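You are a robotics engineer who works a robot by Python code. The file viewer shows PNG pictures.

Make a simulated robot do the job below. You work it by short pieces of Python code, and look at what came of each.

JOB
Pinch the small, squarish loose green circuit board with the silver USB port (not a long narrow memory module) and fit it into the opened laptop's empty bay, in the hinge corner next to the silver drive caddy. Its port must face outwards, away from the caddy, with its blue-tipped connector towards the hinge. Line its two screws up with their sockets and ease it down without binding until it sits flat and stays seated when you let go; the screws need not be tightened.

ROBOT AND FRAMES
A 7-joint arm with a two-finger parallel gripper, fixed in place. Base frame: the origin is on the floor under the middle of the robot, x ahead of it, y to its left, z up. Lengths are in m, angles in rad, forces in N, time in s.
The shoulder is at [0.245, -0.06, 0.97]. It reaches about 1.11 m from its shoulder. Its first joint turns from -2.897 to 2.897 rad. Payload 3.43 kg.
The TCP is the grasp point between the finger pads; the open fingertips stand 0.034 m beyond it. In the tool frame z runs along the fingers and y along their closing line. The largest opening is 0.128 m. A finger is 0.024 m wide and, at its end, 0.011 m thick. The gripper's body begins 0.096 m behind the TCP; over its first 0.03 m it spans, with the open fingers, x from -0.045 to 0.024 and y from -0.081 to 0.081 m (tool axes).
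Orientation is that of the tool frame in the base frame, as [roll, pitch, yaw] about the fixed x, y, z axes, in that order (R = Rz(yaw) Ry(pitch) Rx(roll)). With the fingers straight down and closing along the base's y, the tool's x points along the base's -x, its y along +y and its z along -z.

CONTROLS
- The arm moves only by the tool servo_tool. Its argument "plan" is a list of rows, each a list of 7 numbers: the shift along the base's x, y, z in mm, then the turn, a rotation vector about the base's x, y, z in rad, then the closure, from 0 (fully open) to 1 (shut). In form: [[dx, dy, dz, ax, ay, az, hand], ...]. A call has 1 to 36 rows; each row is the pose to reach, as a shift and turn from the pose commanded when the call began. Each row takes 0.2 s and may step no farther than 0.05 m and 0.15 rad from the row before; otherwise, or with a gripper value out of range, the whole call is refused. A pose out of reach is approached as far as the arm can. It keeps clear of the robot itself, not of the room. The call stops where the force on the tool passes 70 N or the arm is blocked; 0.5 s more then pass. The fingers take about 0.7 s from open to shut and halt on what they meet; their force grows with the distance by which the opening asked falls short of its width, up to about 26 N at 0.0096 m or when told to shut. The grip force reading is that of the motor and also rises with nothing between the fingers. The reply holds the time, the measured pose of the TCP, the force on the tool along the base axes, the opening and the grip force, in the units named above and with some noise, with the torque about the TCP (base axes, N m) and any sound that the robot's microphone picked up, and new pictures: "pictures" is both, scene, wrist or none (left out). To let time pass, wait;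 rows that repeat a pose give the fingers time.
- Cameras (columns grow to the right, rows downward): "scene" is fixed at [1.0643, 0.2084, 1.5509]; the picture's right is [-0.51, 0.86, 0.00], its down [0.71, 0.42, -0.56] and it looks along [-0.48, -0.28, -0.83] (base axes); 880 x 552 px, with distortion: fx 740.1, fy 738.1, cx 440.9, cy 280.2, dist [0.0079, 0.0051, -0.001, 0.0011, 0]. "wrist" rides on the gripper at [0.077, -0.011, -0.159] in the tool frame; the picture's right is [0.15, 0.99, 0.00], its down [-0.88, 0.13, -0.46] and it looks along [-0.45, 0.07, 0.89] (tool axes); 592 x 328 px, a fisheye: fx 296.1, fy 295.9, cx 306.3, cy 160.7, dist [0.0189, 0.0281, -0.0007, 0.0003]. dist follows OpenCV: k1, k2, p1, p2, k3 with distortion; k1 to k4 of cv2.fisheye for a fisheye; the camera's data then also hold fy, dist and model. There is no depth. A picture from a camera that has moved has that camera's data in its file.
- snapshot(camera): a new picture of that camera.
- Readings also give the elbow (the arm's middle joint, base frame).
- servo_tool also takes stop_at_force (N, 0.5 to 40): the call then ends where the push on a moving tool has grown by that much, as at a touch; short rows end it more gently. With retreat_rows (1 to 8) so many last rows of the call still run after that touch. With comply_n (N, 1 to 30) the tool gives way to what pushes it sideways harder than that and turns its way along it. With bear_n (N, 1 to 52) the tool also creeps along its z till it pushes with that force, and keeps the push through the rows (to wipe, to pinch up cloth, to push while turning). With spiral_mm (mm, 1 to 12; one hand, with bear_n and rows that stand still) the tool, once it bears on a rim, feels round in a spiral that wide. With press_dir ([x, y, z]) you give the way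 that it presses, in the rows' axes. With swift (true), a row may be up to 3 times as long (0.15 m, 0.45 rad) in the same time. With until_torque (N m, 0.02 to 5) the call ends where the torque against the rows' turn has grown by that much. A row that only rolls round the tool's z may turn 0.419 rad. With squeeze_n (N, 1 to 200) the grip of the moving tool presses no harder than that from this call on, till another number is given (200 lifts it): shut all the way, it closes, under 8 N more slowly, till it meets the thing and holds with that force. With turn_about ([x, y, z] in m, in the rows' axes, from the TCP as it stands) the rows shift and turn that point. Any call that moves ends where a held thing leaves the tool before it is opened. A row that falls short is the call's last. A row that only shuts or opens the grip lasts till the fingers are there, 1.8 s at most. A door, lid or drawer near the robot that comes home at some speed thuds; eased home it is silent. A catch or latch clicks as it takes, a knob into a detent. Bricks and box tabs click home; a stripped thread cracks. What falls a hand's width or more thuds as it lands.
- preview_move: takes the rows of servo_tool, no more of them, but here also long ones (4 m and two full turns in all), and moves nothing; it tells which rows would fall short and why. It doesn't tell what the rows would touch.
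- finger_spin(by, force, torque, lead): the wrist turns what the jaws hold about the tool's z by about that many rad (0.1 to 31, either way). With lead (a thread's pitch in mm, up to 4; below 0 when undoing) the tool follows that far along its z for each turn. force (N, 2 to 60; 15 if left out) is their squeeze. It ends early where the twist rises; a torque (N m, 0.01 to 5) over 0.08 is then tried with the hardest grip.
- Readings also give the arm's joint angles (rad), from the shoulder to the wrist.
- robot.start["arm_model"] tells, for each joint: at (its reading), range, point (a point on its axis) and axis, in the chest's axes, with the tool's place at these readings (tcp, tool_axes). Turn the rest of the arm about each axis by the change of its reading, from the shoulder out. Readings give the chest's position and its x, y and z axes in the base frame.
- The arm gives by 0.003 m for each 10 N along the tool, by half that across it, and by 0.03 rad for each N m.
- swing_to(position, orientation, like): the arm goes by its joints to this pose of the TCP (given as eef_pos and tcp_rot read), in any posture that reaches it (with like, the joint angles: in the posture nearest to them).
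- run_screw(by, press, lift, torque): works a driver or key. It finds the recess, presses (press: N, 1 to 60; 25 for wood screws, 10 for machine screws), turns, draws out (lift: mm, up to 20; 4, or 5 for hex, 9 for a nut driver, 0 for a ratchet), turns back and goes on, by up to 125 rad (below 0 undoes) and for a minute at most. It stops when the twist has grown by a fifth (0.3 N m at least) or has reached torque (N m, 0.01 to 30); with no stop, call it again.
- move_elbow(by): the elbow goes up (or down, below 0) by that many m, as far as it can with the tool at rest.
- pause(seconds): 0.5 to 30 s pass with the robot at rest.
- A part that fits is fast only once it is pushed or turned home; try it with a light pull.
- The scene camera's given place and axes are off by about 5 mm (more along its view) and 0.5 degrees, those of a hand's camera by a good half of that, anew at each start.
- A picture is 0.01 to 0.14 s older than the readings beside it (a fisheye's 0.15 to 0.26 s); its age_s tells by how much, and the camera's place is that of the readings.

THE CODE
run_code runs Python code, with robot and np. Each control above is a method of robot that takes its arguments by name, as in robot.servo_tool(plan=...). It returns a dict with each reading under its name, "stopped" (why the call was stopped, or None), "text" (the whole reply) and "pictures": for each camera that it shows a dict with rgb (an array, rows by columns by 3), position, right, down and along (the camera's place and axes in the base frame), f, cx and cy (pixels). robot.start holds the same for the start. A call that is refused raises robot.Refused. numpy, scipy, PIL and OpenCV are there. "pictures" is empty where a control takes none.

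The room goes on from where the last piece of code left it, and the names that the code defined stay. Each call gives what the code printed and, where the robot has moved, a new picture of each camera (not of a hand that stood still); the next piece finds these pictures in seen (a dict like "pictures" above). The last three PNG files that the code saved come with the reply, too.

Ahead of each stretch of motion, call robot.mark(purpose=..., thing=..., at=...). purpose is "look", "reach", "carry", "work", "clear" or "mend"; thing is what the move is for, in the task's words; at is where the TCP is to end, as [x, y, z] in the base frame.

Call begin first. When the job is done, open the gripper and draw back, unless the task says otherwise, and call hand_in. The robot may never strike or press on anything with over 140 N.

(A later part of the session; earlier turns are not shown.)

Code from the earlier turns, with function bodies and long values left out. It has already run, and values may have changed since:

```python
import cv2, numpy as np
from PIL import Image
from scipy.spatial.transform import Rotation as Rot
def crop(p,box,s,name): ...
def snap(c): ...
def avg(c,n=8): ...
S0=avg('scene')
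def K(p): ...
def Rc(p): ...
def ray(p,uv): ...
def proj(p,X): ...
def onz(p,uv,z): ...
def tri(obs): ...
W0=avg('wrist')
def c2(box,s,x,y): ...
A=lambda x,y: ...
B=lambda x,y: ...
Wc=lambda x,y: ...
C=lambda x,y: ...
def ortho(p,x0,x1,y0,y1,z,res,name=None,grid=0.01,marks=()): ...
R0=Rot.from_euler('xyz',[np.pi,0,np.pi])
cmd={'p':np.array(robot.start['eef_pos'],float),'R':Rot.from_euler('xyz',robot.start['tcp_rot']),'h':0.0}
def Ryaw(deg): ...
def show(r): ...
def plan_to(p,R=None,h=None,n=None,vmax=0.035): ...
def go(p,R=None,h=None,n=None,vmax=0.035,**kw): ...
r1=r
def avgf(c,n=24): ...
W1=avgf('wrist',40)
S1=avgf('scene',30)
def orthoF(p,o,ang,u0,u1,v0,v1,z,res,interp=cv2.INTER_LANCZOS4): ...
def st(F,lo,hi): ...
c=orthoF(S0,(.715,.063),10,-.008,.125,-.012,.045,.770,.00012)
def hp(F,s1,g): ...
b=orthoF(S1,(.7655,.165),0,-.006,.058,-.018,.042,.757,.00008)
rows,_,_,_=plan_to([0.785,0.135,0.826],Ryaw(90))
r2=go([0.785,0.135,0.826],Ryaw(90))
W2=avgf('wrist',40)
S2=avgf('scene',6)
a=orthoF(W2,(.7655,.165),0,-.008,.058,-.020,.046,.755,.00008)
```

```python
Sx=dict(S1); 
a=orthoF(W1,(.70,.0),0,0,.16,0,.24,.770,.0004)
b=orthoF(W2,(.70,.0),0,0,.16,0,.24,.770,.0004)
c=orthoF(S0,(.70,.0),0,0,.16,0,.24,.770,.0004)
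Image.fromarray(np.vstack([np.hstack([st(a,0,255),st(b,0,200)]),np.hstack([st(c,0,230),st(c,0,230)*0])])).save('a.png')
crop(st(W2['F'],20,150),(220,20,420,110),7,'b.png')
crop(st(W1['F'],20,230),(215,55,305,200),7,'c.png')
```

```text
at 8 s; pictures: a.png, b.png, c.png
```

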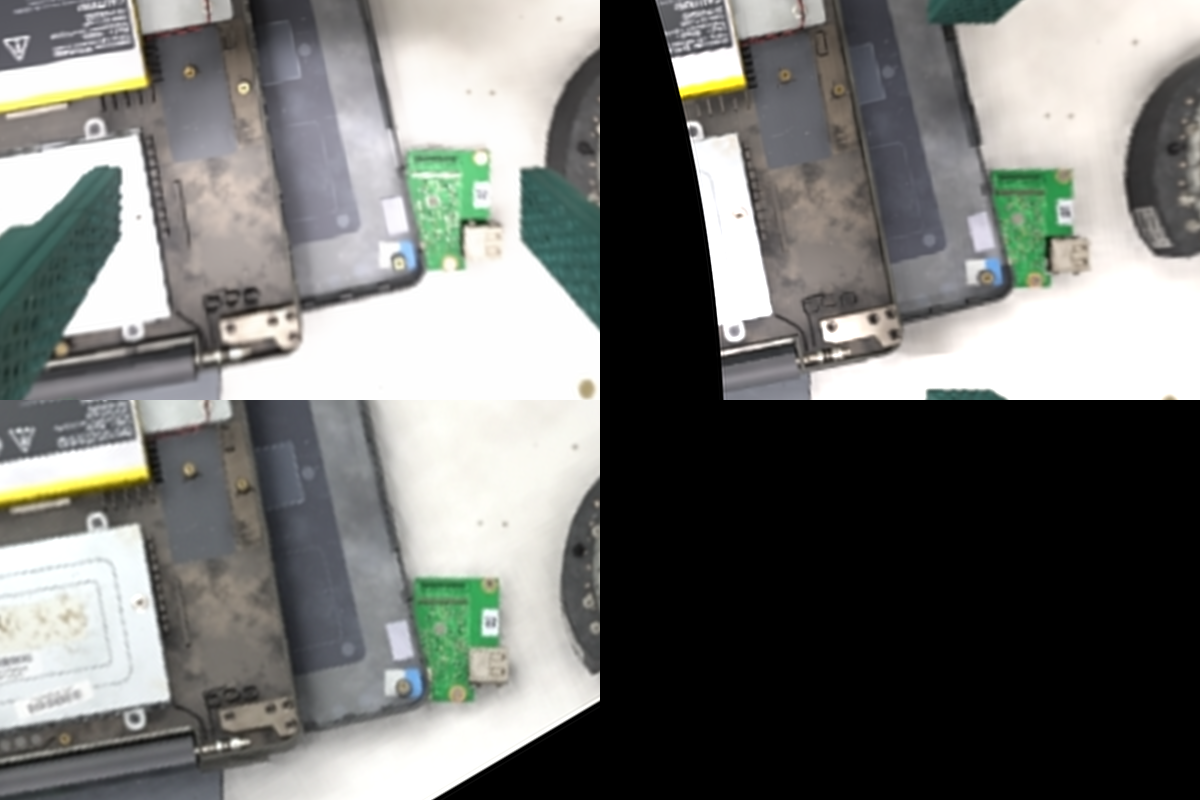

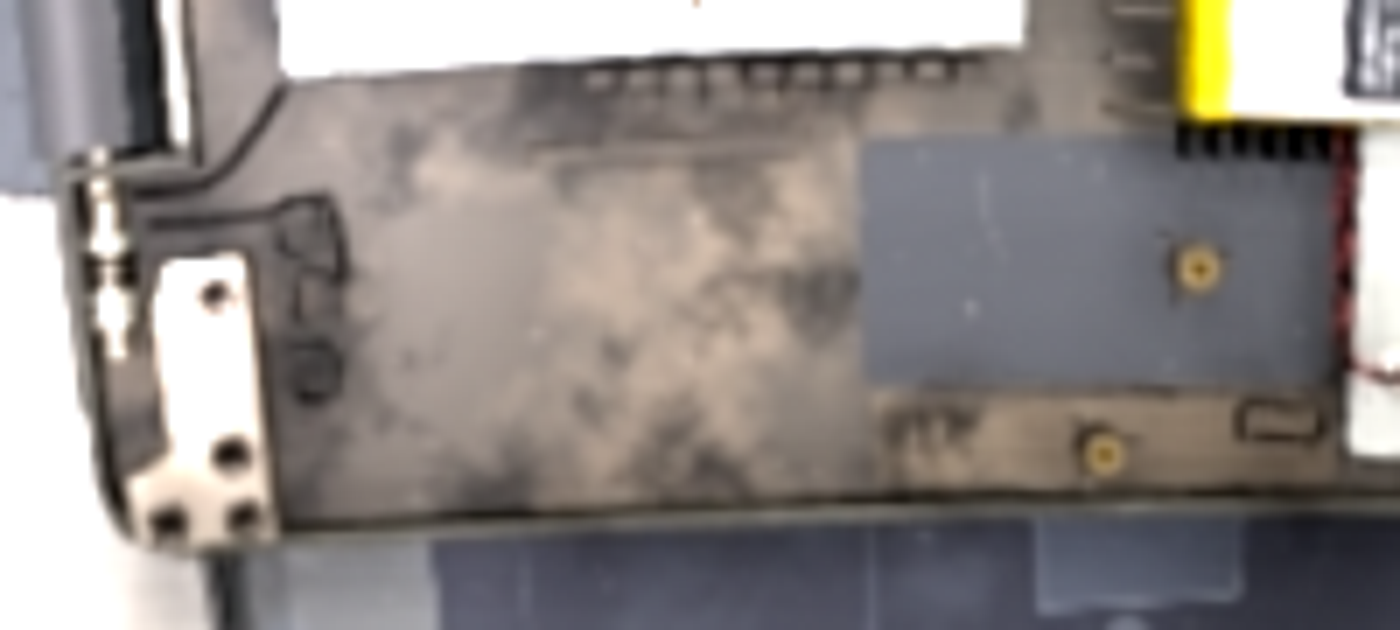

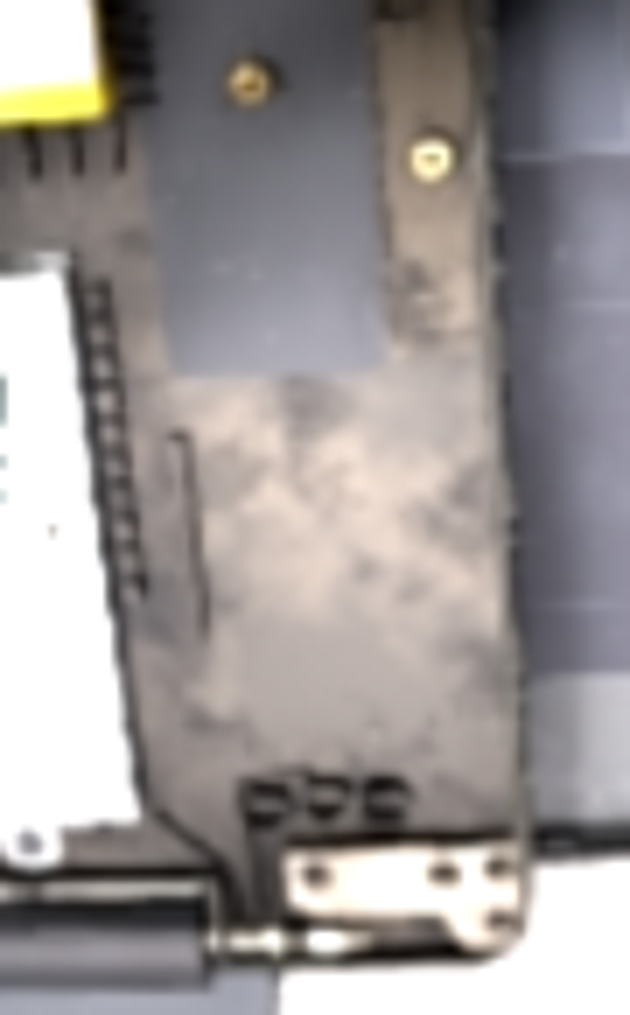

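```python
from scipy.optimize import least_squares
def gray(p): return (p['F'] if 'F' in p else p['rgb'].astype(np.float32)).mean(2)
def patch(p,X,half,res=.0002):
    n=int(round(half/res)); g=np.arange(-n,n+1)*res; U,V=np.meshgrid(g,g,indexing='ij')
    uv=proj(p,np.c_[X[0]+U.ravel(),X[1]+V.ravel(),np.full(U.size,X[2])]).reshape(*U.shape,2).astype(np.float32)
    F=p['F'] if 'F' in p else p['rgb'].astype(np.float32)
    G=cv2.remap(F,uv[...,0],uv[...,1],cv2.INTER_CUBIC)
    return cv2.GaussianBlur(G,(0,0),2)-cv2.GaussianBlur(G,(0,0),14)
def match(pa,pb,X,half=.005,srch=.004,res=.0002):
    pad=.006;k=int(round(pad/res))
    a=patch(pa,X,half+pad,res)[k:-k,k:-k];b=patch(pb,X,half+srch+pad,res)[k:-k,k:-k]
    m=cv2.matchTemplate(b,a,cv2.TM_CCOEFF_NORMED);i,j=np.unravel_index(m.argmax(),m.shape)
    if not(0<i<m.shape[0]-1 and 0<j<m.shape[1]-1): return None,0
    di=.5*(m[i-1,j]-m[i+1,j])/(m[i-1,j]-2*m[i,j]+m[i+1,j]);dj=.5*(m[i,j-1]-m[i,j+1])/(m[i,j-1]-2*m[i,j]+m[i,j+1])
    c=(m.shape[0]-1)/2
    return proj(pb,np.array(X)+[(i+di-c)*res,(j+dj-c)*res,0]),m.max()
def so(c,r,z):  # seed from scene ortho picture
    return onz(S0,proj(S0,[.70+(r-400)*.0004,c*.0004,.770]),z)
seeds={'post1':(so(189,469,.773),.003),'post2':(so(242,485,.773),.003),'warn':(so(20,440,.777),.007),'lab':(so(90,418,.777),.007),'tab1':(so(95,521,.775),.004),'tab2':(so(134,717,.775),.004),
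'f1':(so(208,570,.770),.005),'f2':(so(238,617,.770),.006),'f3':(so(250,595,.770),.005),'f4':(so(243,532,.770),.004),'f5':(so(190,672,.770),.005),'padc':(so(173,560,.770),.004),
'h1':(so(229,715,.774),.003),'h2':(so(270,707,.774),.003),'cv1':(so(308,472,.756),.005),'cv2':(so(348,648,.756),.007),'stk':(so(399,641,.756),.007),
'sp1':(so(481,523,.749),.003),'sp2':(so(505,524,.749),.003),'sp3':(so(575,447,.749),.003),'qr':(so(490,622,.755),.005),'chip':(so(440,629,.755),.005),'scB':(so(457,694,.755),.003),'scA':(so(489,584,.755),.003),'slot':(so(440,585,.755),.008),'port':(so(496,664,.759),.005),'rib':(so(404,675,.7565),.003),'bmid':(so(448,655,.755),.006),'cad':(so(140,602,.777),.003),'wire':(so(208,410,.775),.005)}
views={'S':S0,'W1':W1,'W2':W2}
obs={}
for n,(X,h) in seeds.items():
    o={'S':proj(S0,X)};sc=[]
    for v in ['W1','W2']:
        uv,s=match(S0,views[v],X,h,.005); sc.append(round(float(s),2))
        if s>.62:o[v]=uv
    obs[n]=o
    print(n,sc,tri([(views[v],o[v]) for v in o]) if len(o)>1 else '')
```

```text
post1 [0.73, 0.83] (array([0.7287, 0.0751, 0.7696]), [array([-0.9,  0.7]), array([-0.5, -0.3]), array([1.1, 1.5])])
post2 [0.7, 0.69] (array([0.7337, 0.0959, 0.773 ]), [array([-0.4, -1.7]), array([-1.6, -2.4]), array([-4.8,  2.7])])
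warn [0.94, 0.0] (array([0.7188, 0.0093, 0.7766]), [array([-0.2, -0.3]), array([0.4, 0.1])])
lab [0.86, 0.75] (array([0.7099, 0.0356, 0.7728]), [array([-1.3,  0.5]), array([-0.3, -0.2]), array([1.1, 2.1])])
tab1 [0.95, 0.5] (array([0.7498, 0.0385, 0.7737]), [array([-0.2, -0.2]), array([0.4, 0.1])])
tab2 [0.86, 0.73] (array([0.8293, 0.0541, 0.7749]), [array([-0.9,  0.5]), array([-0.1,  1. ]), array([2.4, 1. ])])
f1 [0.99, 0.99] (array([0.7684, 0.0825, 0.7679]), [array([-0.8,  0.7]), array([-0.6,  0.1]), array([1.4, 1.5])])
f2 [0.99, 0.99] (array([0.7874, 0.0948, 0.7686]), [array([-0.6,  0.7]), array([-0.7,  0.2]), array([1.4, 1.3])])
f3 [0.99, 0.99] (array([0.7784, 0.0996, 0.7683]), [array([-0.6,  0.7]), array([-0.7,  0.1]), array([1.3, 1.4])])
f4 [0.88, 0.97] (array([0.753 , 0.0967, 0.7675]), [array([-0.6,  0.8]), array([-0.8, -0.1]), array([1.2, 1.4])])
f5 [0.96, 0.96] (array([0.8097, 0.0757, 0.7698]), [array([-0.6,  0.6]), array([-0.4,  0.6]), array([1.9, 1. ])])
padc [0.93, 0.97] (array([0.7645, 0.0683, 0.7679]), [array([-1. ,  0.7]), array([-0.4,  0.2]), array([1.6, 1.5])])
h1 [0.94, 0.94] (array([0.8284, 0.0921, 0.7751]), [array([-0.6,  0.5]), array([-0.4,  0.5]), array([1.7, 1. ])])
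h2 [0.97, 0.95] (array([0.8252, 0.1085, 0.775 ]), [array([-0.5,  0.6]), array([-0.6,  0.3]), array([1.4, 1. ])])
cv1 [0.97, 0.97] (array([0.7219, 0.1213, 0.7516]), [array([-0.3,  0.8]), array([-1.2, -0.5]), array([0.5, 1.5])])
cv2 [0.98, 0.98] (array([0.7946, 0.138 , 0.7543]), [array([-0.2,  0.7]), array([-1. ,  0.1]), array([1. , 1.1])])
stk [0.94, 0.96] (array([0.7923, 0.1591, 0.7565]), [array([0. , 0.6]), array([-1.2, -0.1]), array([0.6, 1.1])])
sp1 [0.99, 0.99] (array([0.7411, 0.1926, 0.749 ]), [array([0.4, 0.5]), array([-1.9, -0.5]), array([0.1, 1.4])])
sp2 [0.99, 0.98] (array([0.7414, 0.2024, 0.7491]), [array([0.4, 0.4]), array([-1.8, -0.5]), array([-0. ,  1.3])])
sp3 [0.99, 0.99] (array([0.7092, 0.2312, 0.7487]), [array([0.6, 0.1]), array([-2.2, -0.8]), array([-0.4,  1.4])])
qr [0.92, 0.91] (array([0.7836, 0.1963, 0.7546]), [array([0.3, 0.4]), array([-1.5, -0.3]), array([0.1, 1.1])])
chip [0.66, 0.91] (array([0.7869, 0.1757, 0.755 ]), [array([0.1, 0.5]), array([-1.1, -0.1]), array([0.6, 1. ])])
scB [0.61, 0.81] (array([0.8128, 0.1823, 0.7546]), [array([-0.,  0.]), array([0., 0.])])
scA [0.74, 0.9] (array([0.767 , 0.1968, 0.7522]), [array([1.2, 0.7]), array([-2.4,  0.3]), array([0.8, 0.9])])
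slot [0.0, 0.97] (array([0.7683, 0.1751, 0.7535]), [array([-0.3,  0.3]), array([0.4, 0.3])])
port [0.73, 0.77] (array([0.8022, 0.1987, 0.7596]), [array([0.3, 0.2]), array([-1.4, -0.6]), array([-0.3,  1.2])])
rib [0.91, 0.96] (array([0.806 , 0.1612, 0.756 ]), [array([0.1, 0.6]), array([-1.2,  0.1]), array([0.8, 1. ])])
bmid [0.47, 0.52] 
cad [0.85, 0.78] (array([0.7845, 0.0566, 0.7765]), [array([-1.1,  0.7]), array([-0.4,  0.6]), array([2.3, 1.7])])
wire [0.94, 0.94] (array([0.7039, 0.0825, 0.7673]), [array([-0.7,  0.7]), array([-0.8, -0.6]), array([0.5, 1.5])])
at 8 s; pictures: none, as the robot has not moved
```

```python
good=[n for n in obs if n not in('post2','scA','bmid','lab','slot','scB')]
def adj(p,x,isw):
    q=dict(p);Rm=Rc(p);q['position']=np.array(p['position'])+Rm@x[:3];Rn=Rm@Rot.from_rotvec(x[3:6]).as_matrix()
    q['right'],q['down'],q['along']=Rn.T;return q
def bundle(views,obs,good):
    wn=[v for v in views if v[0]=='W']
    X0=np.array([tri([(views[v],obs[n][v]) for v in obs[n]])[0] for n in good])
    def cams(x):
        c={'S':adj(views['S'],x[:6],0)}
        for i,v in enumerate(wn): c[v]=adj(views[v],x[6:12]+x[12+6*i:18+6*i],1)
        return c
    m=12+6*len(wn)
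    sig=np.r_[[.004,.004,.007],[.007]*3,[.0025]*3,[.005]*3,np.tile([.0002]*3+[.0005]*3,len(wn))]
    idx={v:[i for i,n in enumerate(good) if v in obs[n]] for v in views}
    def f(x):
        c=cams(x);X=x[m:].reshape(-1,3);r=[x[:m]/sig]
        for v in views: r.append(((proj(c[v],X[idx[v]])-np.array([obs[good[i]][v] for i in idx[v]]))/.15).ravel())
        return np.concatenate(r)
    s=least_squares(f,np.r_[np.zeros(m),X0.ravel()],loss='soft_l1',f_scale=2,x_scale=.001)
    cov=np.linalg.inv(s.jac.T@s.jac)
    print('scene',s.x[:6]*1000,'\nhand',s.x[6:12]*1000,'\nsd',np.sqrt(np.diag(cov))[:12]*1000,'rms',np.sqrt(np.mean(s.fun[m:]**2))*.15,'ptsd',np.sqrt(np.diag(cov))[m:m+3]*1000)
    return s.x,cams(s.x)
xb,cam=bundle(views,obs,good)
for n in obs:
    if len(obs[n])>1:
        X,e=tri([(cam[v],obs[n][v]) for v in obs[n]]);print(n,np.round(X*1000,1),np.abs(e).max())
```

```text
scene [  0.7471  -6.9846 -13.5994  -7.9295  -4.6925  -4.0721] 
hand [ 1.4546 -1.7142  1.7242 -4.8074 -7.9913 -0.6035] 
sd [2.8282 3.3921 8.7211 3.6967 3.5391 4.7509 0.7527 1.733  2.3359 2.2468
 3.1683 4.2566] rms 0.10518982188484778 ptsd [0.7029 0.9255 4.3688]
post1 [729.5  74.9 767.7] 0.1
post2 [734.4  95.8 770.8] 5.7
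warn [720.    6.9 772. ] 0.1
lab [710.8  35.3 771.5] 0.2
tab1 [751.4  36.8 769.1] 0.2
tab2 [831.1  53.2 770.1] 0.3
f1 [769.3  82.2 764.7] 0.0
f2 [788.5  94.6 764.9] 0.0
f3 [779.4  99.4 764.7] 0.1
f4 [753.8  96.5 764.7] 0.1
f5 [811.2  75.3 765.5] 0.3
padc [765.4  67.9 764.8] 0.1
h1 [830.1  91.9 770.4] 0.1
h2 [826.8 108.5 770.4] 0.1
cv1 [722.7 121.3 749.4] 0.2
cv2 [795.9 138.4 749.9] 0.1
stk [793.5 159.8 752.1] 0.1
sp1 [741.7 193.5 745.2] 0.2
sp2 [742.  203.5 745.1] 0.1
sp3 [709.5 232.5 744.8] 0.2
qr [784.6 197.5 750. ] 0.1
chip [788.  176.7 750.6] 0.2
scB [814.2 184.2 749.7] 0.4
scA [767.8 197.9 747.9] 0.9
slot [769.3 176.6 749.8] 0.1
port [803.5 200.1 754.8] 0.5
rib [807.4 162.  751.3] 0.2
cad [785.6  56.  772.8] 0.3
wire [704.9  82.4 766.3] 0.3
at 8 s; pictures: none, as the robot has not moved
```

```python
def toolpose(r): return np.array(r['eef_pos']),Rot.from_euler('xyz',r['tcp_rot']).as_matrix()
# nominal hand-eye from readings
for r,W in((r1,W1),(r2,W2)):
    p,Rm=toolpose(r);print((W['position']-p)@Rm,(Rm.T@Rc(W)).T.ravel())
def tips(r,op=None):
    p,Rm=toolpose(r);op=op or r['opening']
    return np.array([p+Rm@[x,s*(op/2+t),.034] for s in(-1,1) for t in(0,.011) for x in(-.012,.012)])
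def cropm(p,img,box,s,pts,col=(255,0,0)):
    im=np.array(Image.fromarray(img).crop(box).resize(((box[2]-box[0])*s,(box[3]-box[1])*s),Image.BICUBIC))
    for uv in proj(p,pts):
        cv2.drawMarker(im,(int(round((uv[0]-box[0]+.5)*s-.5)),int(round((uv[1]-box[1]+.5)*s-.5))),col,cv2.MARKER_CROSS,9,1)
    return im
Image.fromarray(np.hstack([cropm(cam['W2'],W2['rgb'],(180,95,230,155),12,tips(r2)),cropm(cam['W2'],W2['rgb'],(380,120,430,180),12,tips(r2))])).save('a.png')
Image.fromarray(np.hstack([cropm(cam['S'],S1['rgb'],(435,380,475,430),10,tips(r1)),cropm(cam['S'],S1['rgb'],(560,440,600,490),10,tips(r1)),cropm(cam['S'],S2['rgb'],(465,490,505,540),10,tips(r2))])).save('b.png')
```

```text
[ 0.0775 -0.0093 -0.157 ] [ 0.1468  0.9892 -0.0005 -0.8809  0.1305 -0.4549 -0.4499  0.0672  0.8905]
[ 0.0762 -0.0119 -0.1563] [ 0.1442  0.9895  0.0005 -0.8803  0.1285 -0.4566 -0.4519  0.0654  0.8897]
at 8 s; pictures: a.png, b.png
```

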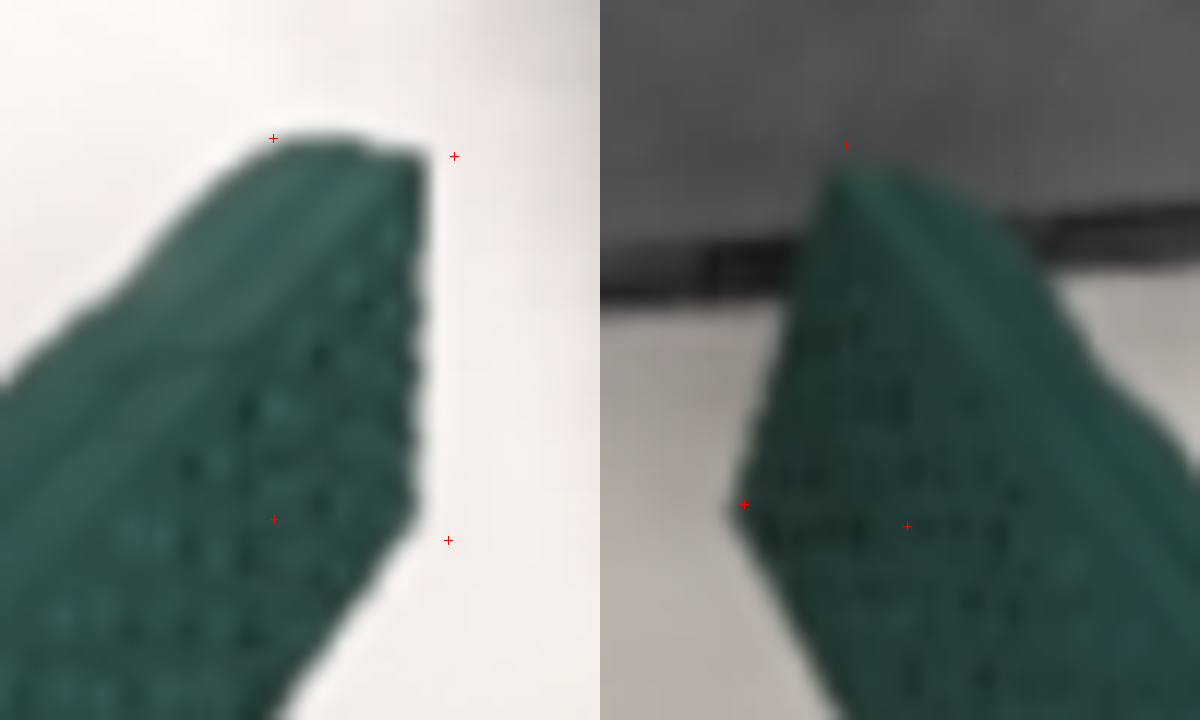

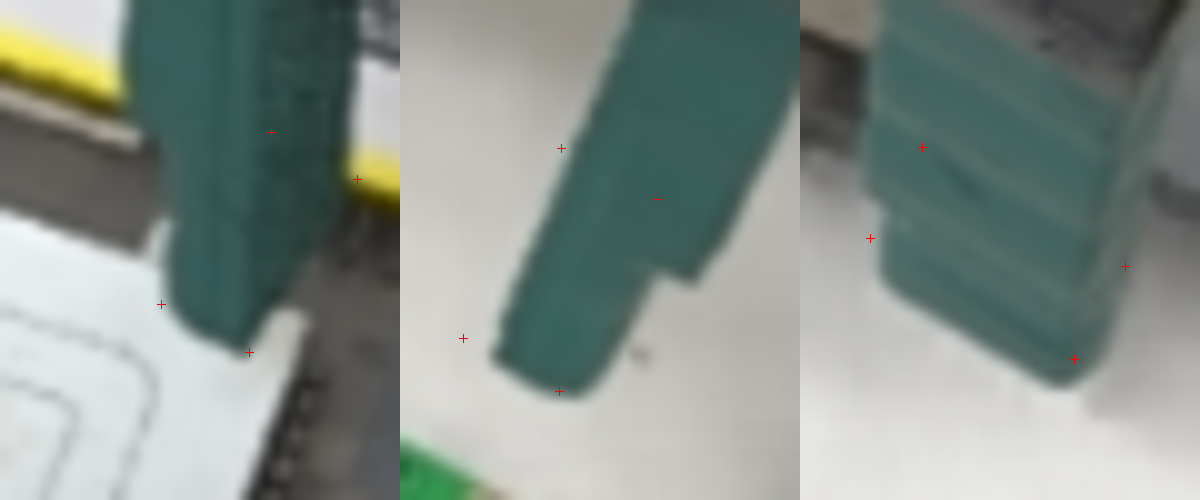

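```python
p,Rm=toolpose(robot.start);Wst=robot.start['pictures']['wrist']
Rm=R0.as_matrix()
print((Wst['position']-p)@Rm,(W0['position']-p)@Rm,(Rm.T@Rc(Wst)).T.ravel(),(Rm.T@Rc(W1)).T.ravel(),(Ryaw(90).as_matrix().T@Rc(W2)).T.ravel())
tHE=np.array([.0769,-.0112,-.1587]);RHE=Rm.T@Rc(Wst)
def tp(W):
    Rt=Rc(W)@RHE.T;return W['position']-Rt@tHE,Rt
for W in(W0,W1,W2):
    p,Rt=tp(W);print(p,Rot.from_matrix(Rt).as_euler('xyz'))
for i in range(4): print(snap('wrist')['position'])
def tips(W,op=.1278):
    p,Rm=tp(W)
    return np.array([p+Rm@[x,s*(op/2+t),.034] for s in(-1,1) for t in(0,.011) for x in(-.012,.012)])
Image.fromarray(np.hstack([cropm(cam['W2'],W2['rgb'],(180,95,230,155),12,tips(W2)),cropm(cam['W2'],W2['rgb'],(380,120,430,180),12,tips(W2))])).save('a.png')
Image.fromarray(np.hstack([cropm(cam['S'],S1['rgb'],(435,380,475,430),10,tips(W1)),cropm(cam['S'],S1['rgb'],(560,440,600,490),10,tips(W1)),cropm(cam['S'],S2['rgb'],(465,490,505,540),10,tips(W2))])).save('b.png')
```

```text
[ 0.0769 -0.0112 -0.1587] [ 0.0769 -0.0112 -0.1587] [ 0.1463  0.9892 -0.0002 -0.8799  0.1301 -0.457  -0.452   0.067   0.8895] [ 0.1462  0.9893 -0.0011 -0.881   0.1297 -0.455  -0.45    0.0675  0.8905] [ 0.143   0.9897 -0.0018 -0.8828  0.1267 -0.4524 -0.4475  0.0663  0.8918]
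[0.4684 0.1255 1.0375] [3.1416 0.     3.1416]
[0.7635 0.1255 0.8453] [ 3.141  -0.0023  3.1415]
[0.7839 0.1344 0.8258] [ 3.1407 -0.0053 -1.5741]
[0.795  0.0583 0.9849]
[0.795  0.0583 0.9849]
[0.795  0.0583 0.9849]
[0.795  0.0583 0.9849]
at 8 s; pictures: a.png, b.png
```

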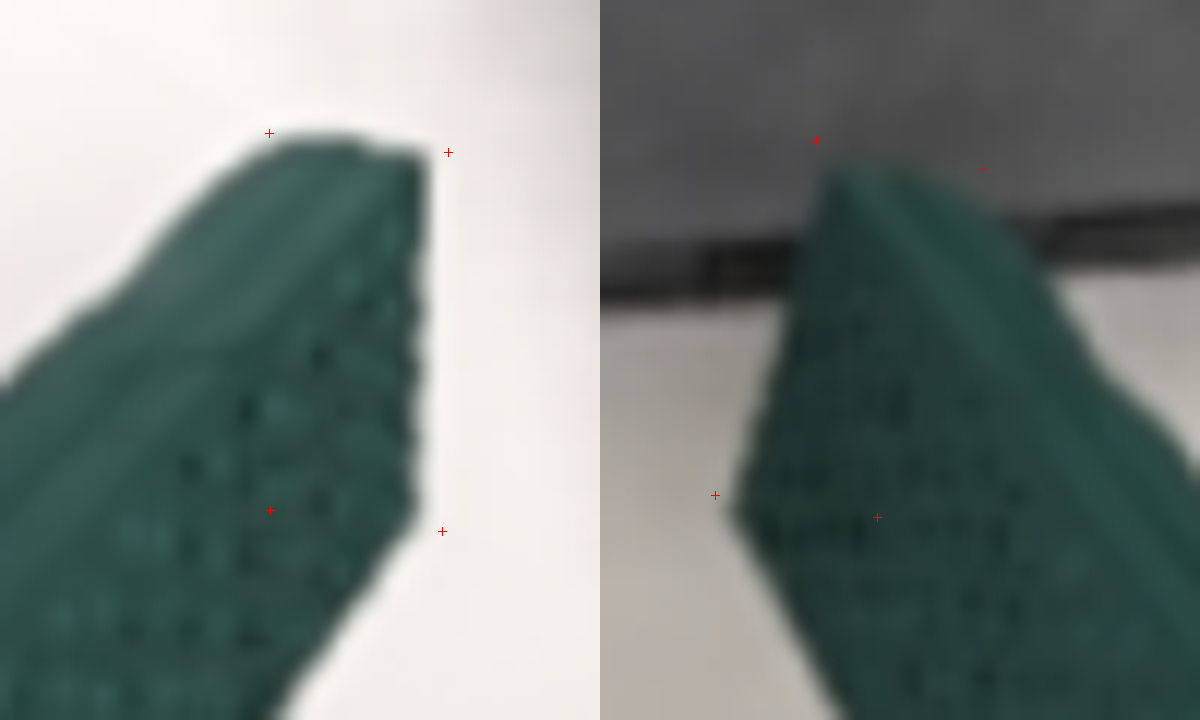

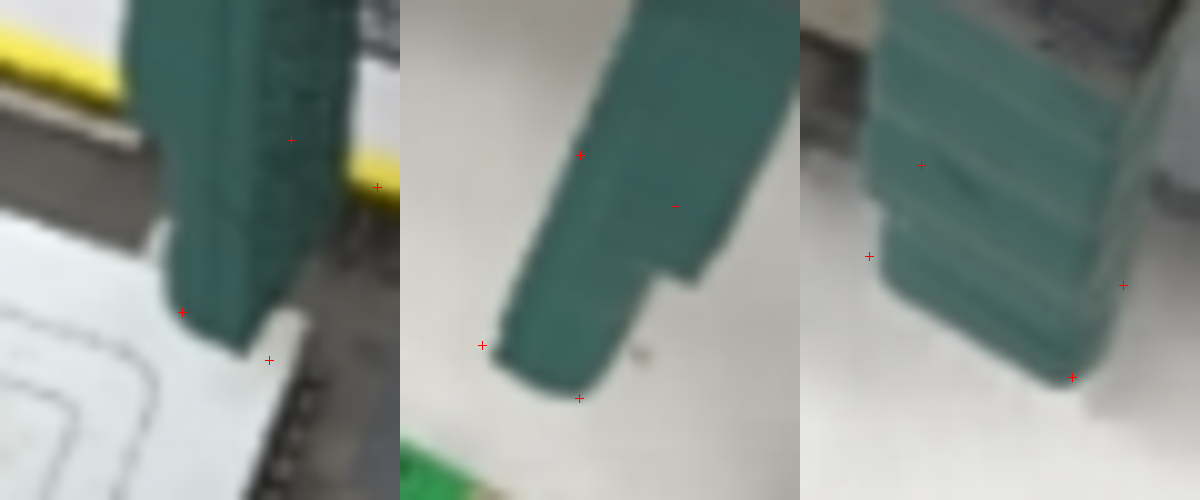

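```python
fobs=[(-1,c2((180,95),12,418,512),c2((435,380),10,245,360)),(1,c2((380,120),12,128,513),c2((560,440),10,90,358))]
def bundle(views,obs,good):
    wn=[v for v in views if v[0]=='W']
    X0=np.array([tri([(views[v],obs[n][v]) for v in obs[n]])[0] for n in good])
    def cams(x):
        c={'S':adj(views['S'],x[:6],0)}
        for i,v in enumerate(wn): c[v]=adj(views[v],x[6:12]+x[12+6*i:18+6*i],1)
        return c
    m=12+6*len(wn)+3
    sig=np.r_[[.004,.004,.007],[.007]*3,[.0025]*3,[.005]*3,np.tile([.0002]*3+[.0005]*3,len(wn)),[.001,.002,.0004]]
    idx={v:[i for i,n in enumerate(good) if v in obs[n]] for v in views}
    p1,Rt1=tp(W1)
    def f(x):
        c=cams(x);X=x[m:].reshape(-1,3);r=[x[:m]/sig]
        for v in views: r.append(((proj(c[v],X[idx[v]])-np.array([obs[good[i]][v] for i in idx[v]]))/.15).ravel())
        for s,w,sc in fobs:
            P=p1+Rt1@[-.0112+x[m-3],s*(.0645+x[m-2]),.034+x[m-1]]
            r+= [(proj(c['W1'],P)-w)/.35,(proj(c['S'],P)-sc)/.35]
        return np.concatenate(r)
    s=least_squares(f,np.r_[np.zeros(m),X0.ravel()],loss='soft_l1',f_scale=2,x_scale=.001)
    cov=np.linalg.inv(s.jac.T@s.jac)
    print('scene',s.x[:6]*1000,'\nhand',s.x[6:12]*1000,'fing',s.x[m-3:m]*1000,s.fun[-8:],'\nrms',np.sqrt(np.mean(s.fun[m:]**2))*.15,'ptsd',np.sqrt(np.diag(cov))[m:m+3]*1000)
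    return s.x,cams(s.x)
xb,cam=bundle(views,obs,good)
P={}
for n in obs:
    if len(obs[n])>1:
        X,e=tri([(cam[v],obs[n][v]) for v in obs[n]]);P[n]=X;print(n,np.round(X*1000,1),np.abs(e).max())
cam['S1']=adj(S1,xb[:6],0)
zf=np.mean([P[n][2] for n in('f1','f2','f3','f4')])
ims=[orthoF(cam[v],(.715,.063),10,.04,.120,-.010,.042,zf,.00008) for v in('W1','W2','S1')]
H=np.mean([hp(a,20,1500).astype(float) for a in ims],0).astype(np.uint8)
M=np.mean([a/a[200:700,150:500].mean() for a in ims],0)
Image.fromarray(np.hstack([st(M,.55,1.35),np.dstack([H]*3)])).save('a.png')
```

```text
scene [  2.3966  -5.9714 -10.2732  -6.9381  -5.6405  -3.4389] 
hand [ 1.6485 -0.8374  1.6063 -4.1983 -8.0366 -0.6466] fing [-1.0683  0.6151  0.0036] [-0.6615  0.2423  1.77    0.276   0.2114 -0.3934 -0.0218  0.3537] 
rms 0.10462915674860665 ptsd [0.4662 0.4762 0.8104]
post1 [729.7  75.4 769.7] 0.1
post2 [734.5  96.2 772.8] 5.7
warn [720.3   7.9 774.1] 0.1
lab [711.1  36.1 773.5] 0.2
tab1 [751.4  37.6 771.2] 0.2
tab2 [830.6  53.9 772. ] 0.3
f1 [769.2  82.8 766.7] 0.1
f2 [788.3  95.1 766.8] 0.0
f3 [779.3  99.8 766.6] 0.1
f4 [753.8  97.  766.6] 0.1
f5 [810.8  75.8 767.4] 0.2
padc [765.3  68.5 766.8] 0.1
h1 [829.7  92.3 772.3] 0.1
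h2 [826.3 108.9 772.3] 0.1
cv1 [723.  121.5 751.4] 0.2
cv2 [795.6 138.6 751.9] 0.1
stk [793.3 159.8 754. ] 0.1
sp1 [741.8 193.3 747.1] 0.2
sp2 [742.1 203.2 747.1] 0.1
sp3 [709.8 232.1 746.7] 0.2
qr [784.5 197.3 752. ] 0.1
chip [787.8 176.6 752.5] 0.2
scB [813.9 184.  751.7] 0.4
scA [767.8 197.7 749.8] 0.9
slot [769.2 176.5 751.7] 0.1
port [803.2 199.9 756.7] 0.5
rib [807.  162.  753.3] 0.2
cad [785.4  56.7 774.8] 0.3
wire [705.2  82.9 768.3] 0.2
at 8 s; pictures: a.png
```

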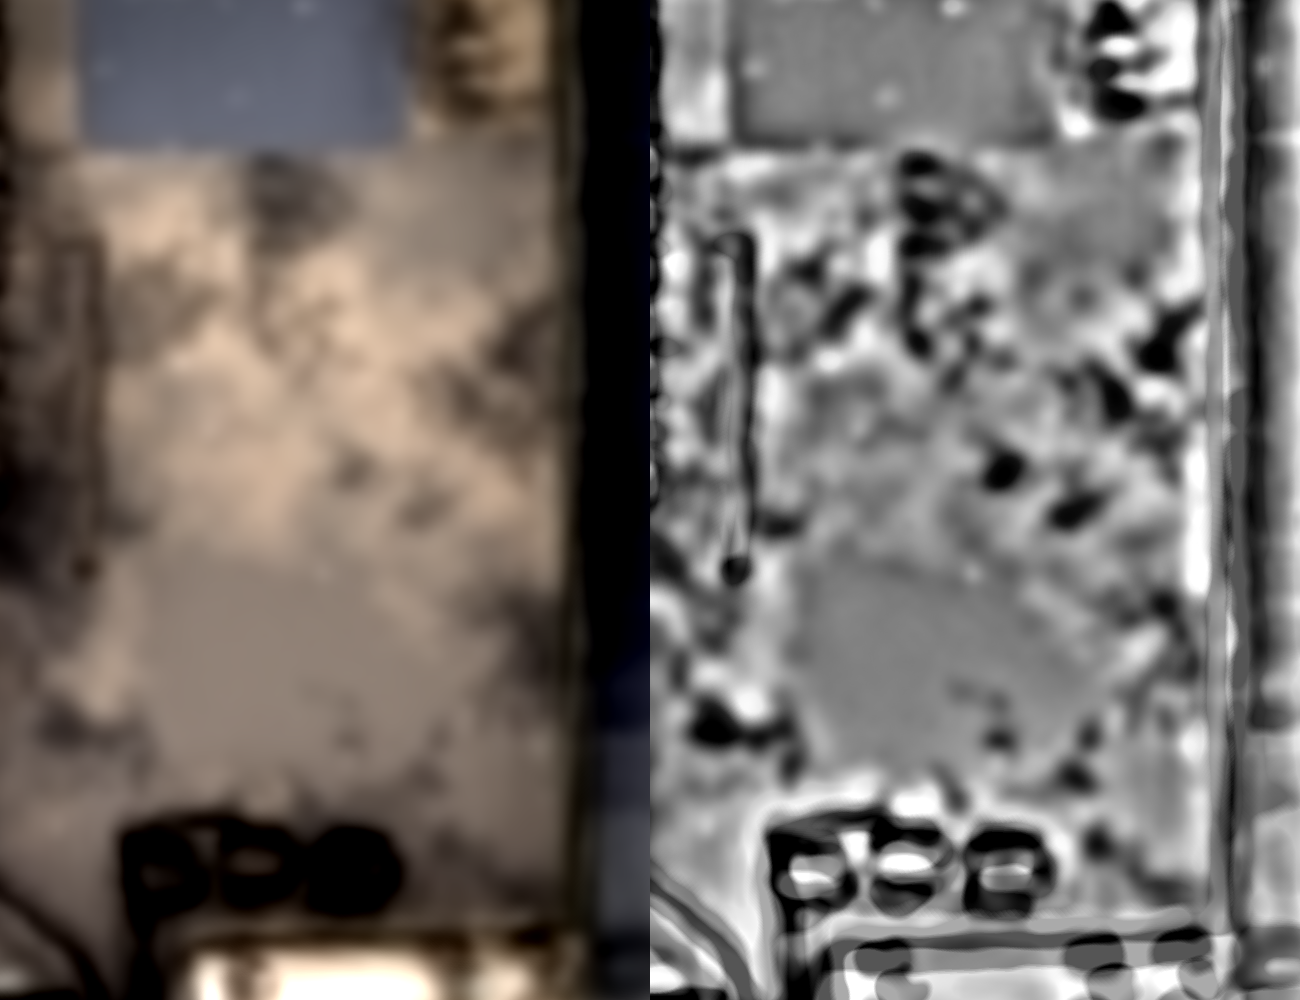

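```python
def gridim(F,u0,u1,v0,v1,res,step=.005):
    im=np.ascontiguousarray(F)
    for u in np.arange(np.ceil(u0/step-1e-6)*step,u1,step):
        r=int(round((u-u0)/res));cv2.putText(im,'%d'%round(u*1000),(0,r+4),0,.38,(255,60,60),1)
        for v in np.arange(np.ceil(v0/step-1e-6)*step,v1,step):
            c=int(round((v-v0)/res));cv2.drawMarker(im,(c,r),(255,0,0),cv2.MARKER_CROSS,3,1)
    for v in np.arange(np.ceil(v0/step-1e-6)*step,v1,step):
        c=int(round((v-v0)/res));cv2.putText(im,'%d'%round(v*1000),(c-8,12),0,.38,(255,60,60),1)
    return im
def og(p,o,ang,u0,u1,v0,v1,z,res,lo=0,hi=255,step=.005): return gridim(st(orthoF(p,o,ang,u0,u1,v0,v1,z,res),lo,hi),u0,u1,v0,v1,res,step)
Image.fromarray(np.hstack([og(cam[v],(0,0),0,.760,.825,.148,.212,.752,.0001,0,h) for v,h in(('W2',200),('S1',230))])).save('a.png')
Image.fromarray(og(cam['S'],(.715,.063),10,-.07,.15,-.28,.06,.771,.00025,0,230,.01)).save('b.png')
Image.fromarray(np.vstack([og(cam[v],(.715,.063),10,.095,.125,-.008,.045,zf,.00007,l,h) for v,l,h in(('W1',20,200),('W2',20,120),('S1',20,140))])).save('c.png')
```

```text
at 8 s; pictures: a.png, b.png, c.png
```

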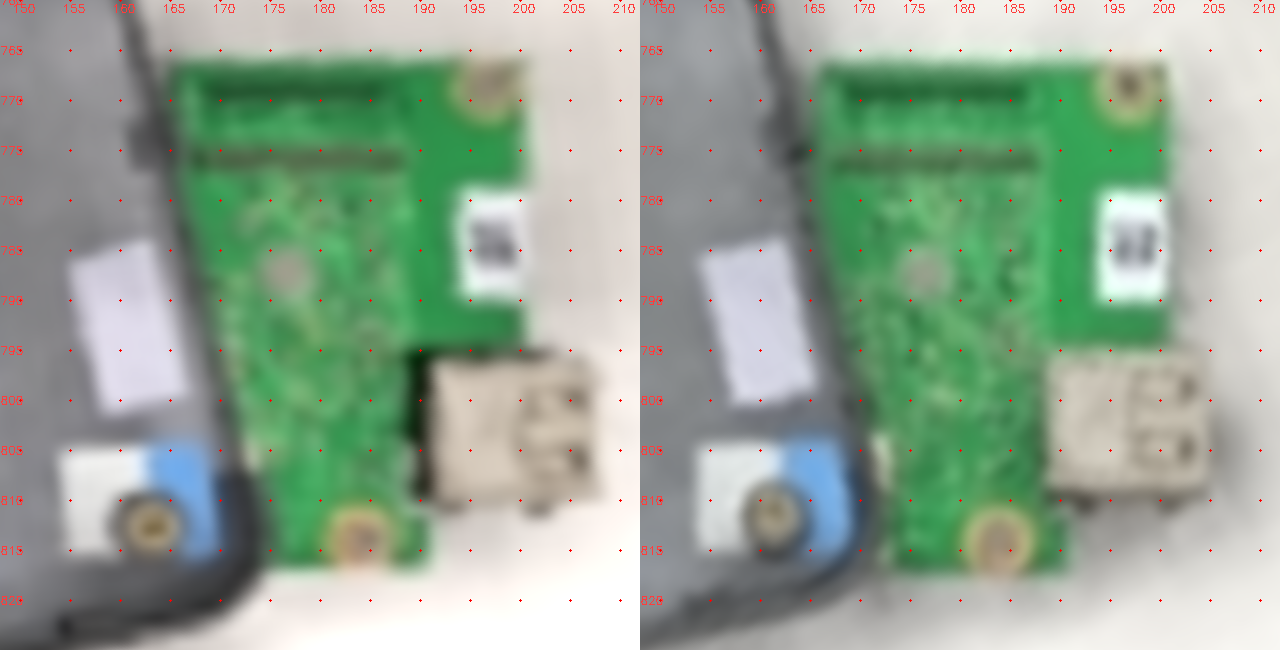

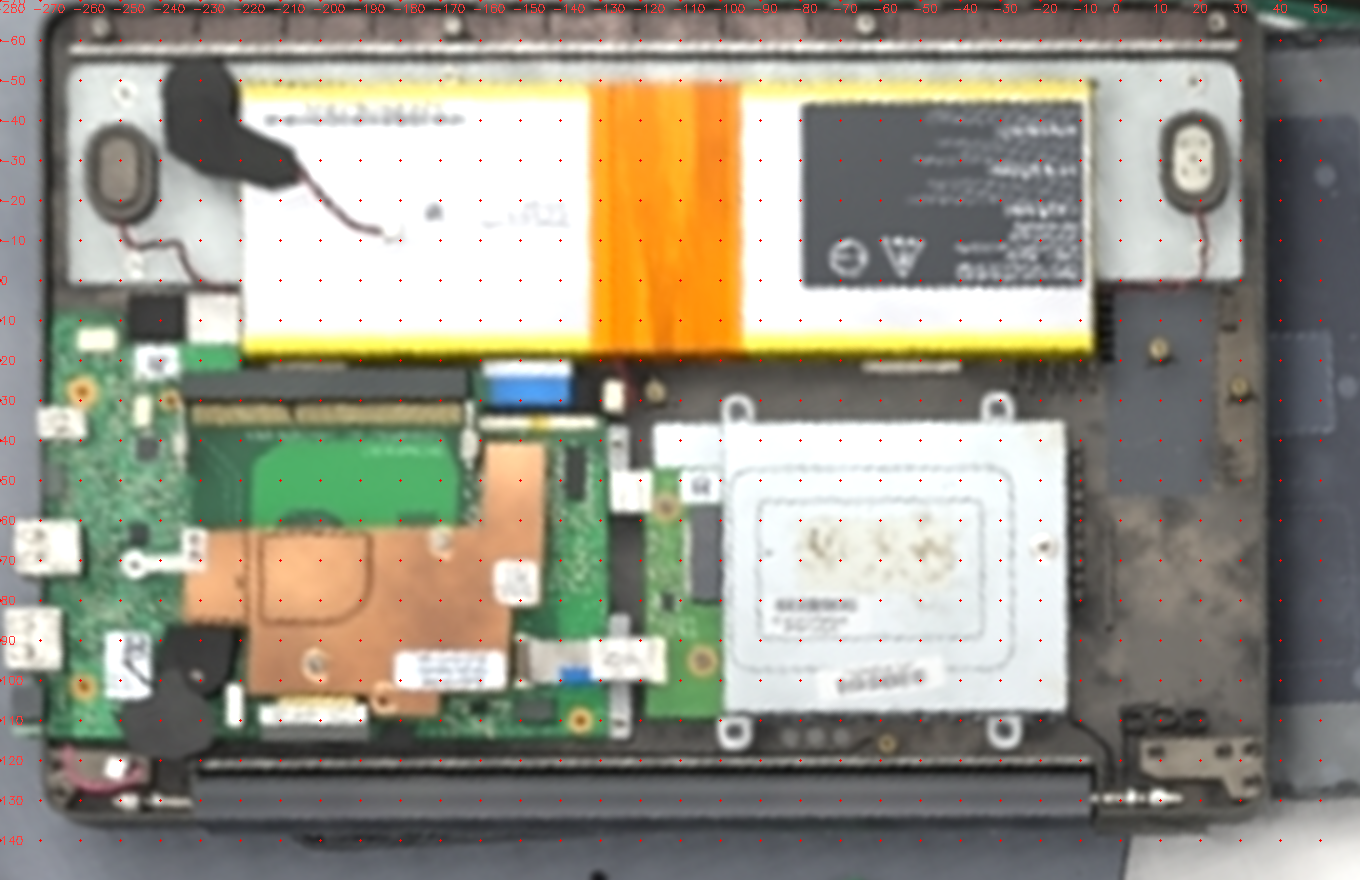

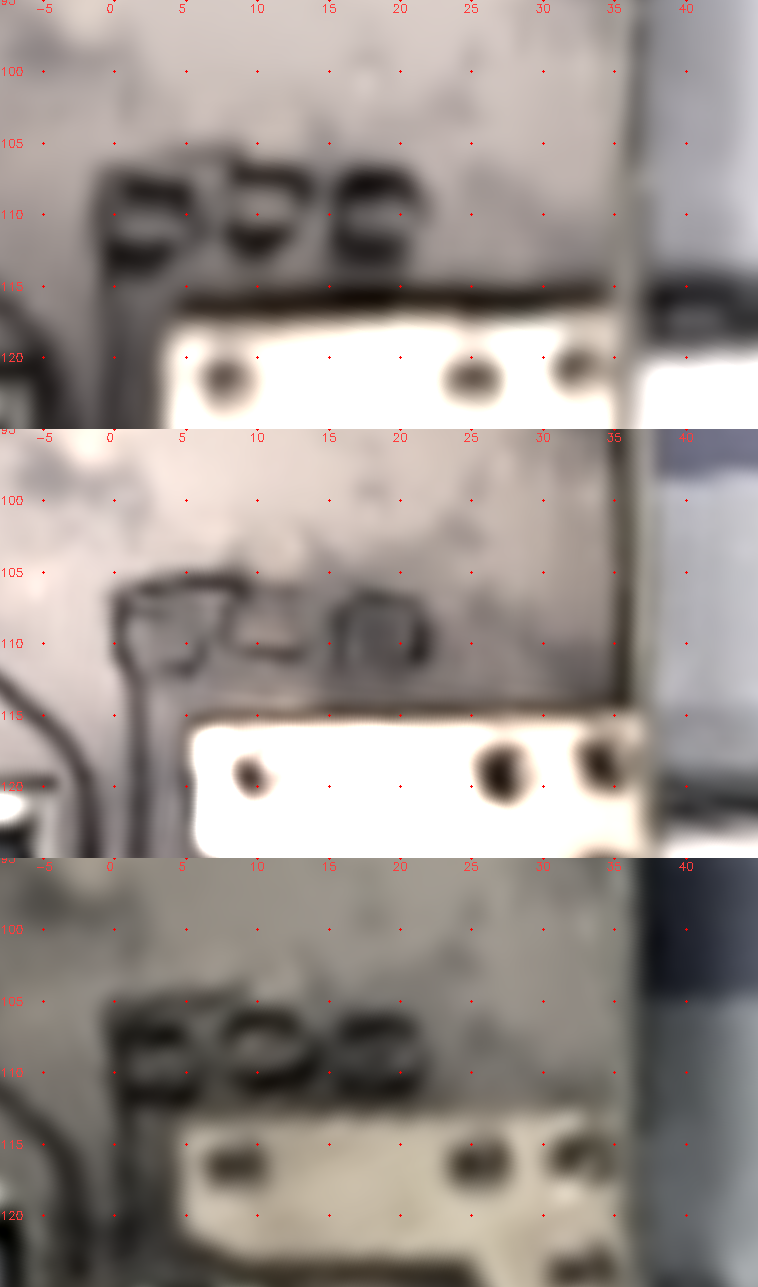

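```python
robot.mark(purpose='reach',thing='small green circuit board with the USB port',at=[0.8035,0.199,0.787])
r3=go([0.8038,0.199,0.801],Ryaw(90),h=0.78,n=7)
W3=avgf('wrist',24); W3=avgf('wrist',24); S3=avgf('scene',8)
def cw(W): return adj(W,xb[6:12],1)
def pr(W):
    p,Rt=tp(W);print('tcp',np.round(p*1000,1),'rot',Rot.from_matrix(Rt).as_euler('xyz'),'cmd',cmd['p']*1000)
pr(W3)
Image.fromarray(og(cw(W3),(0,0),0,.760,.825,.148,.212,.752,.0001,0,230)).save('a.png')
crop(W3,(240,80,380,190),7,'b.png')
```

```text
{'stopped': None, 'time': 9.4, 'eef_pos': [0.8028, 0.1978, 0.8026], 'tcp_rot': [-3.141, 0.004, -1.576], 'force': [-0.1, -0.7, 0.6], 'torque': [0.03, -0.03, 0.0], 'opening': 0.0282, 'grasp_force': 0.1}
tcp [804.1 198.4 800.8] rot [-3.1384  0.0005 -1.5749] cmd [803.8 199.  801. ]
at 9 s; pictures: scene, wrist, a.png, b.png
```

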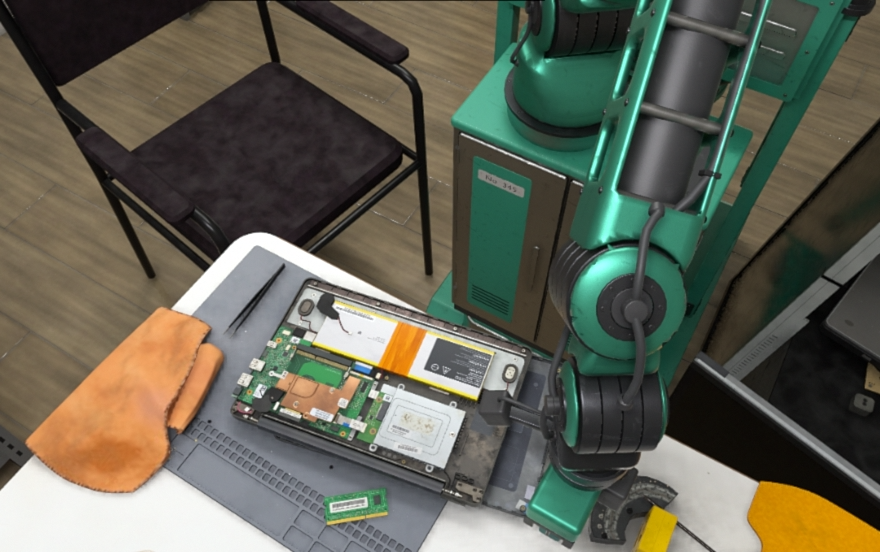

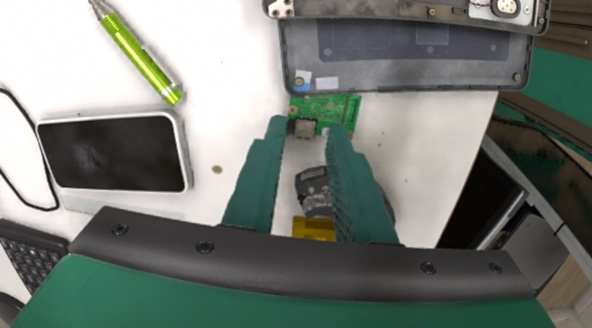

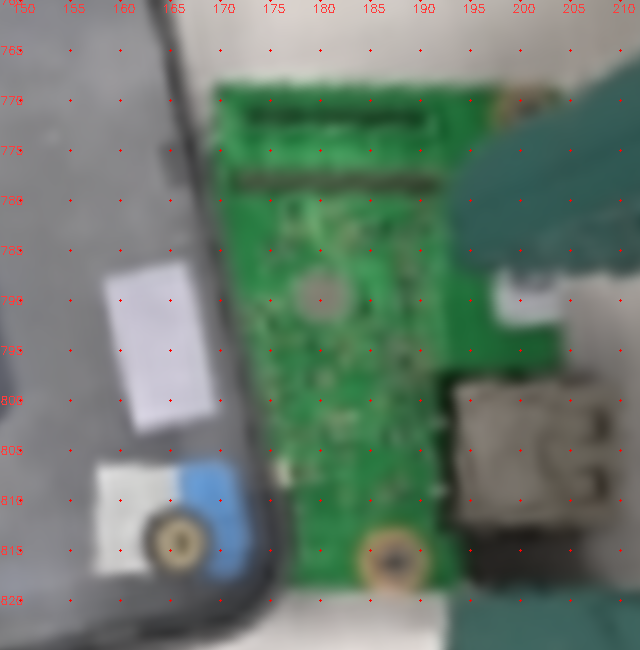

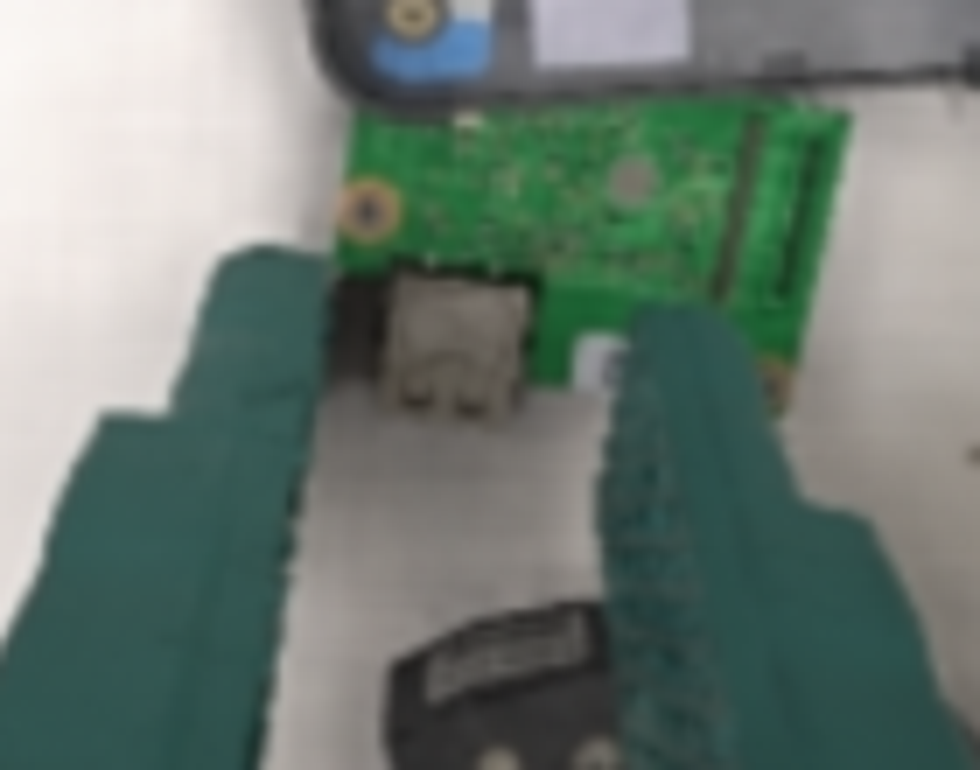

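```python
print(xb[12:24]*1000)
W3c=cw(W3); W3c['position']=W3c['position']-[.0023,.0037,0]
views['W3']=W3
for n in good:
    h=seeds[n][1]
    uv0=proj(W3c,P[n])
    if not(8<uv0[1]<220): continue
    uv,s=match(cam['S'],W3c,P[n],h,.004)
    if s>.7 and n not in('qr','port'):
        obs[n]['W3']=uv; print(n,round(float(s),2),uv-uv0)
# extra features, seeded in W2
def addfeat(n,v0,uv,z,h,cs,thr=.8,srch=.005):
    X=onz(cs[v0],uv,z);o={v0:np.array(uv,float)};sc={}
    for v in cs:
        if v==v0 or v not in views: continue
        q=proj(cs[v],X);H,Wd=cs[v]['rgb'].shape[:2]
        if not(6<q[0]<Wd-6 and 6<q[1]<H-6): continue
        m,s=match(cs[v0],cs[v],X,h,srch);sc[v]=round(float(s),2)
        if s>thr:o[v]=m
    if len(o)>1:
        obs[n]=o;seeds[n]=(X,h);print(n,sc,*tri([(cs[v],o[v]) for v in o]))
        if n not in good: good.append(n)
cs=dict(cam);cs['W3']=W3c
addfeat('stain','W3',(217,169.5),.747,.006,cs)
addfeat('cvs','W3',(517,77),.757,.004,cs,.7)
addfeat('cv3','W3',(492,47),.751,.004,cs)
addfeat('spk','W3',(508,8),.773,.005,cs)
Image.fromarray(np.vstack([np.array(Image.fromarray(W['rgb'][:250]).resize((1184,500),Image.BICUBIC)) for W in(W2,W3)])).save('a.png')
```

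```text
[ 0.0382 -0.2454  0.483   0.3194  0.431  -7.5021 -0.0281  0.2369 -0.4477
 -0.3651 -0.5159  5.666 ]
cv1 0.98 [-0.53   1.374]
cv2 0.98 [0.7521 0.257 ]
stk 0.98 [ 0.725  -0.0395]
sp1 0.99 [-0.7032  0.44  ]
sp2 0.99 [-0.803   0.3491]
sp3 0.99 [-1.1126  0.4691]
chip 0.92 [ 0.1256 -0.0368]
rib 0.96 [ 0.531  -0.0534]
stain {'W1': 0.95, 'W2': 0.99} [0.87   0.2448 0.7483] [array([0.5, 0.5]), array([0.1, 0.3]), array([-0.2, -0.6])]
cvs {'S': 0.91, 'W2': 0.92} [0.6392 0.1229 0.7499] [array([ 0.6, -1.4]), array([0.6, 0.4]), array([-0.2,  0.4])]
cv3 {'S': 0.98, 'W2': 0.98} [0.6702 0.1066 0.7478] [array([ 0.4, -1.2]), array([0.5, 0.4]), array([-0. ,  0.3])]
spk {'S': 0.89, 'W1': 0.75, 'W2': 0.91} [0.6784 0.0774 0.7674] [array([-0.1, -1.4]), array([0.6, 0.3]), array([0.3, 0.2])]
at 9 s; pictures: a.png
```

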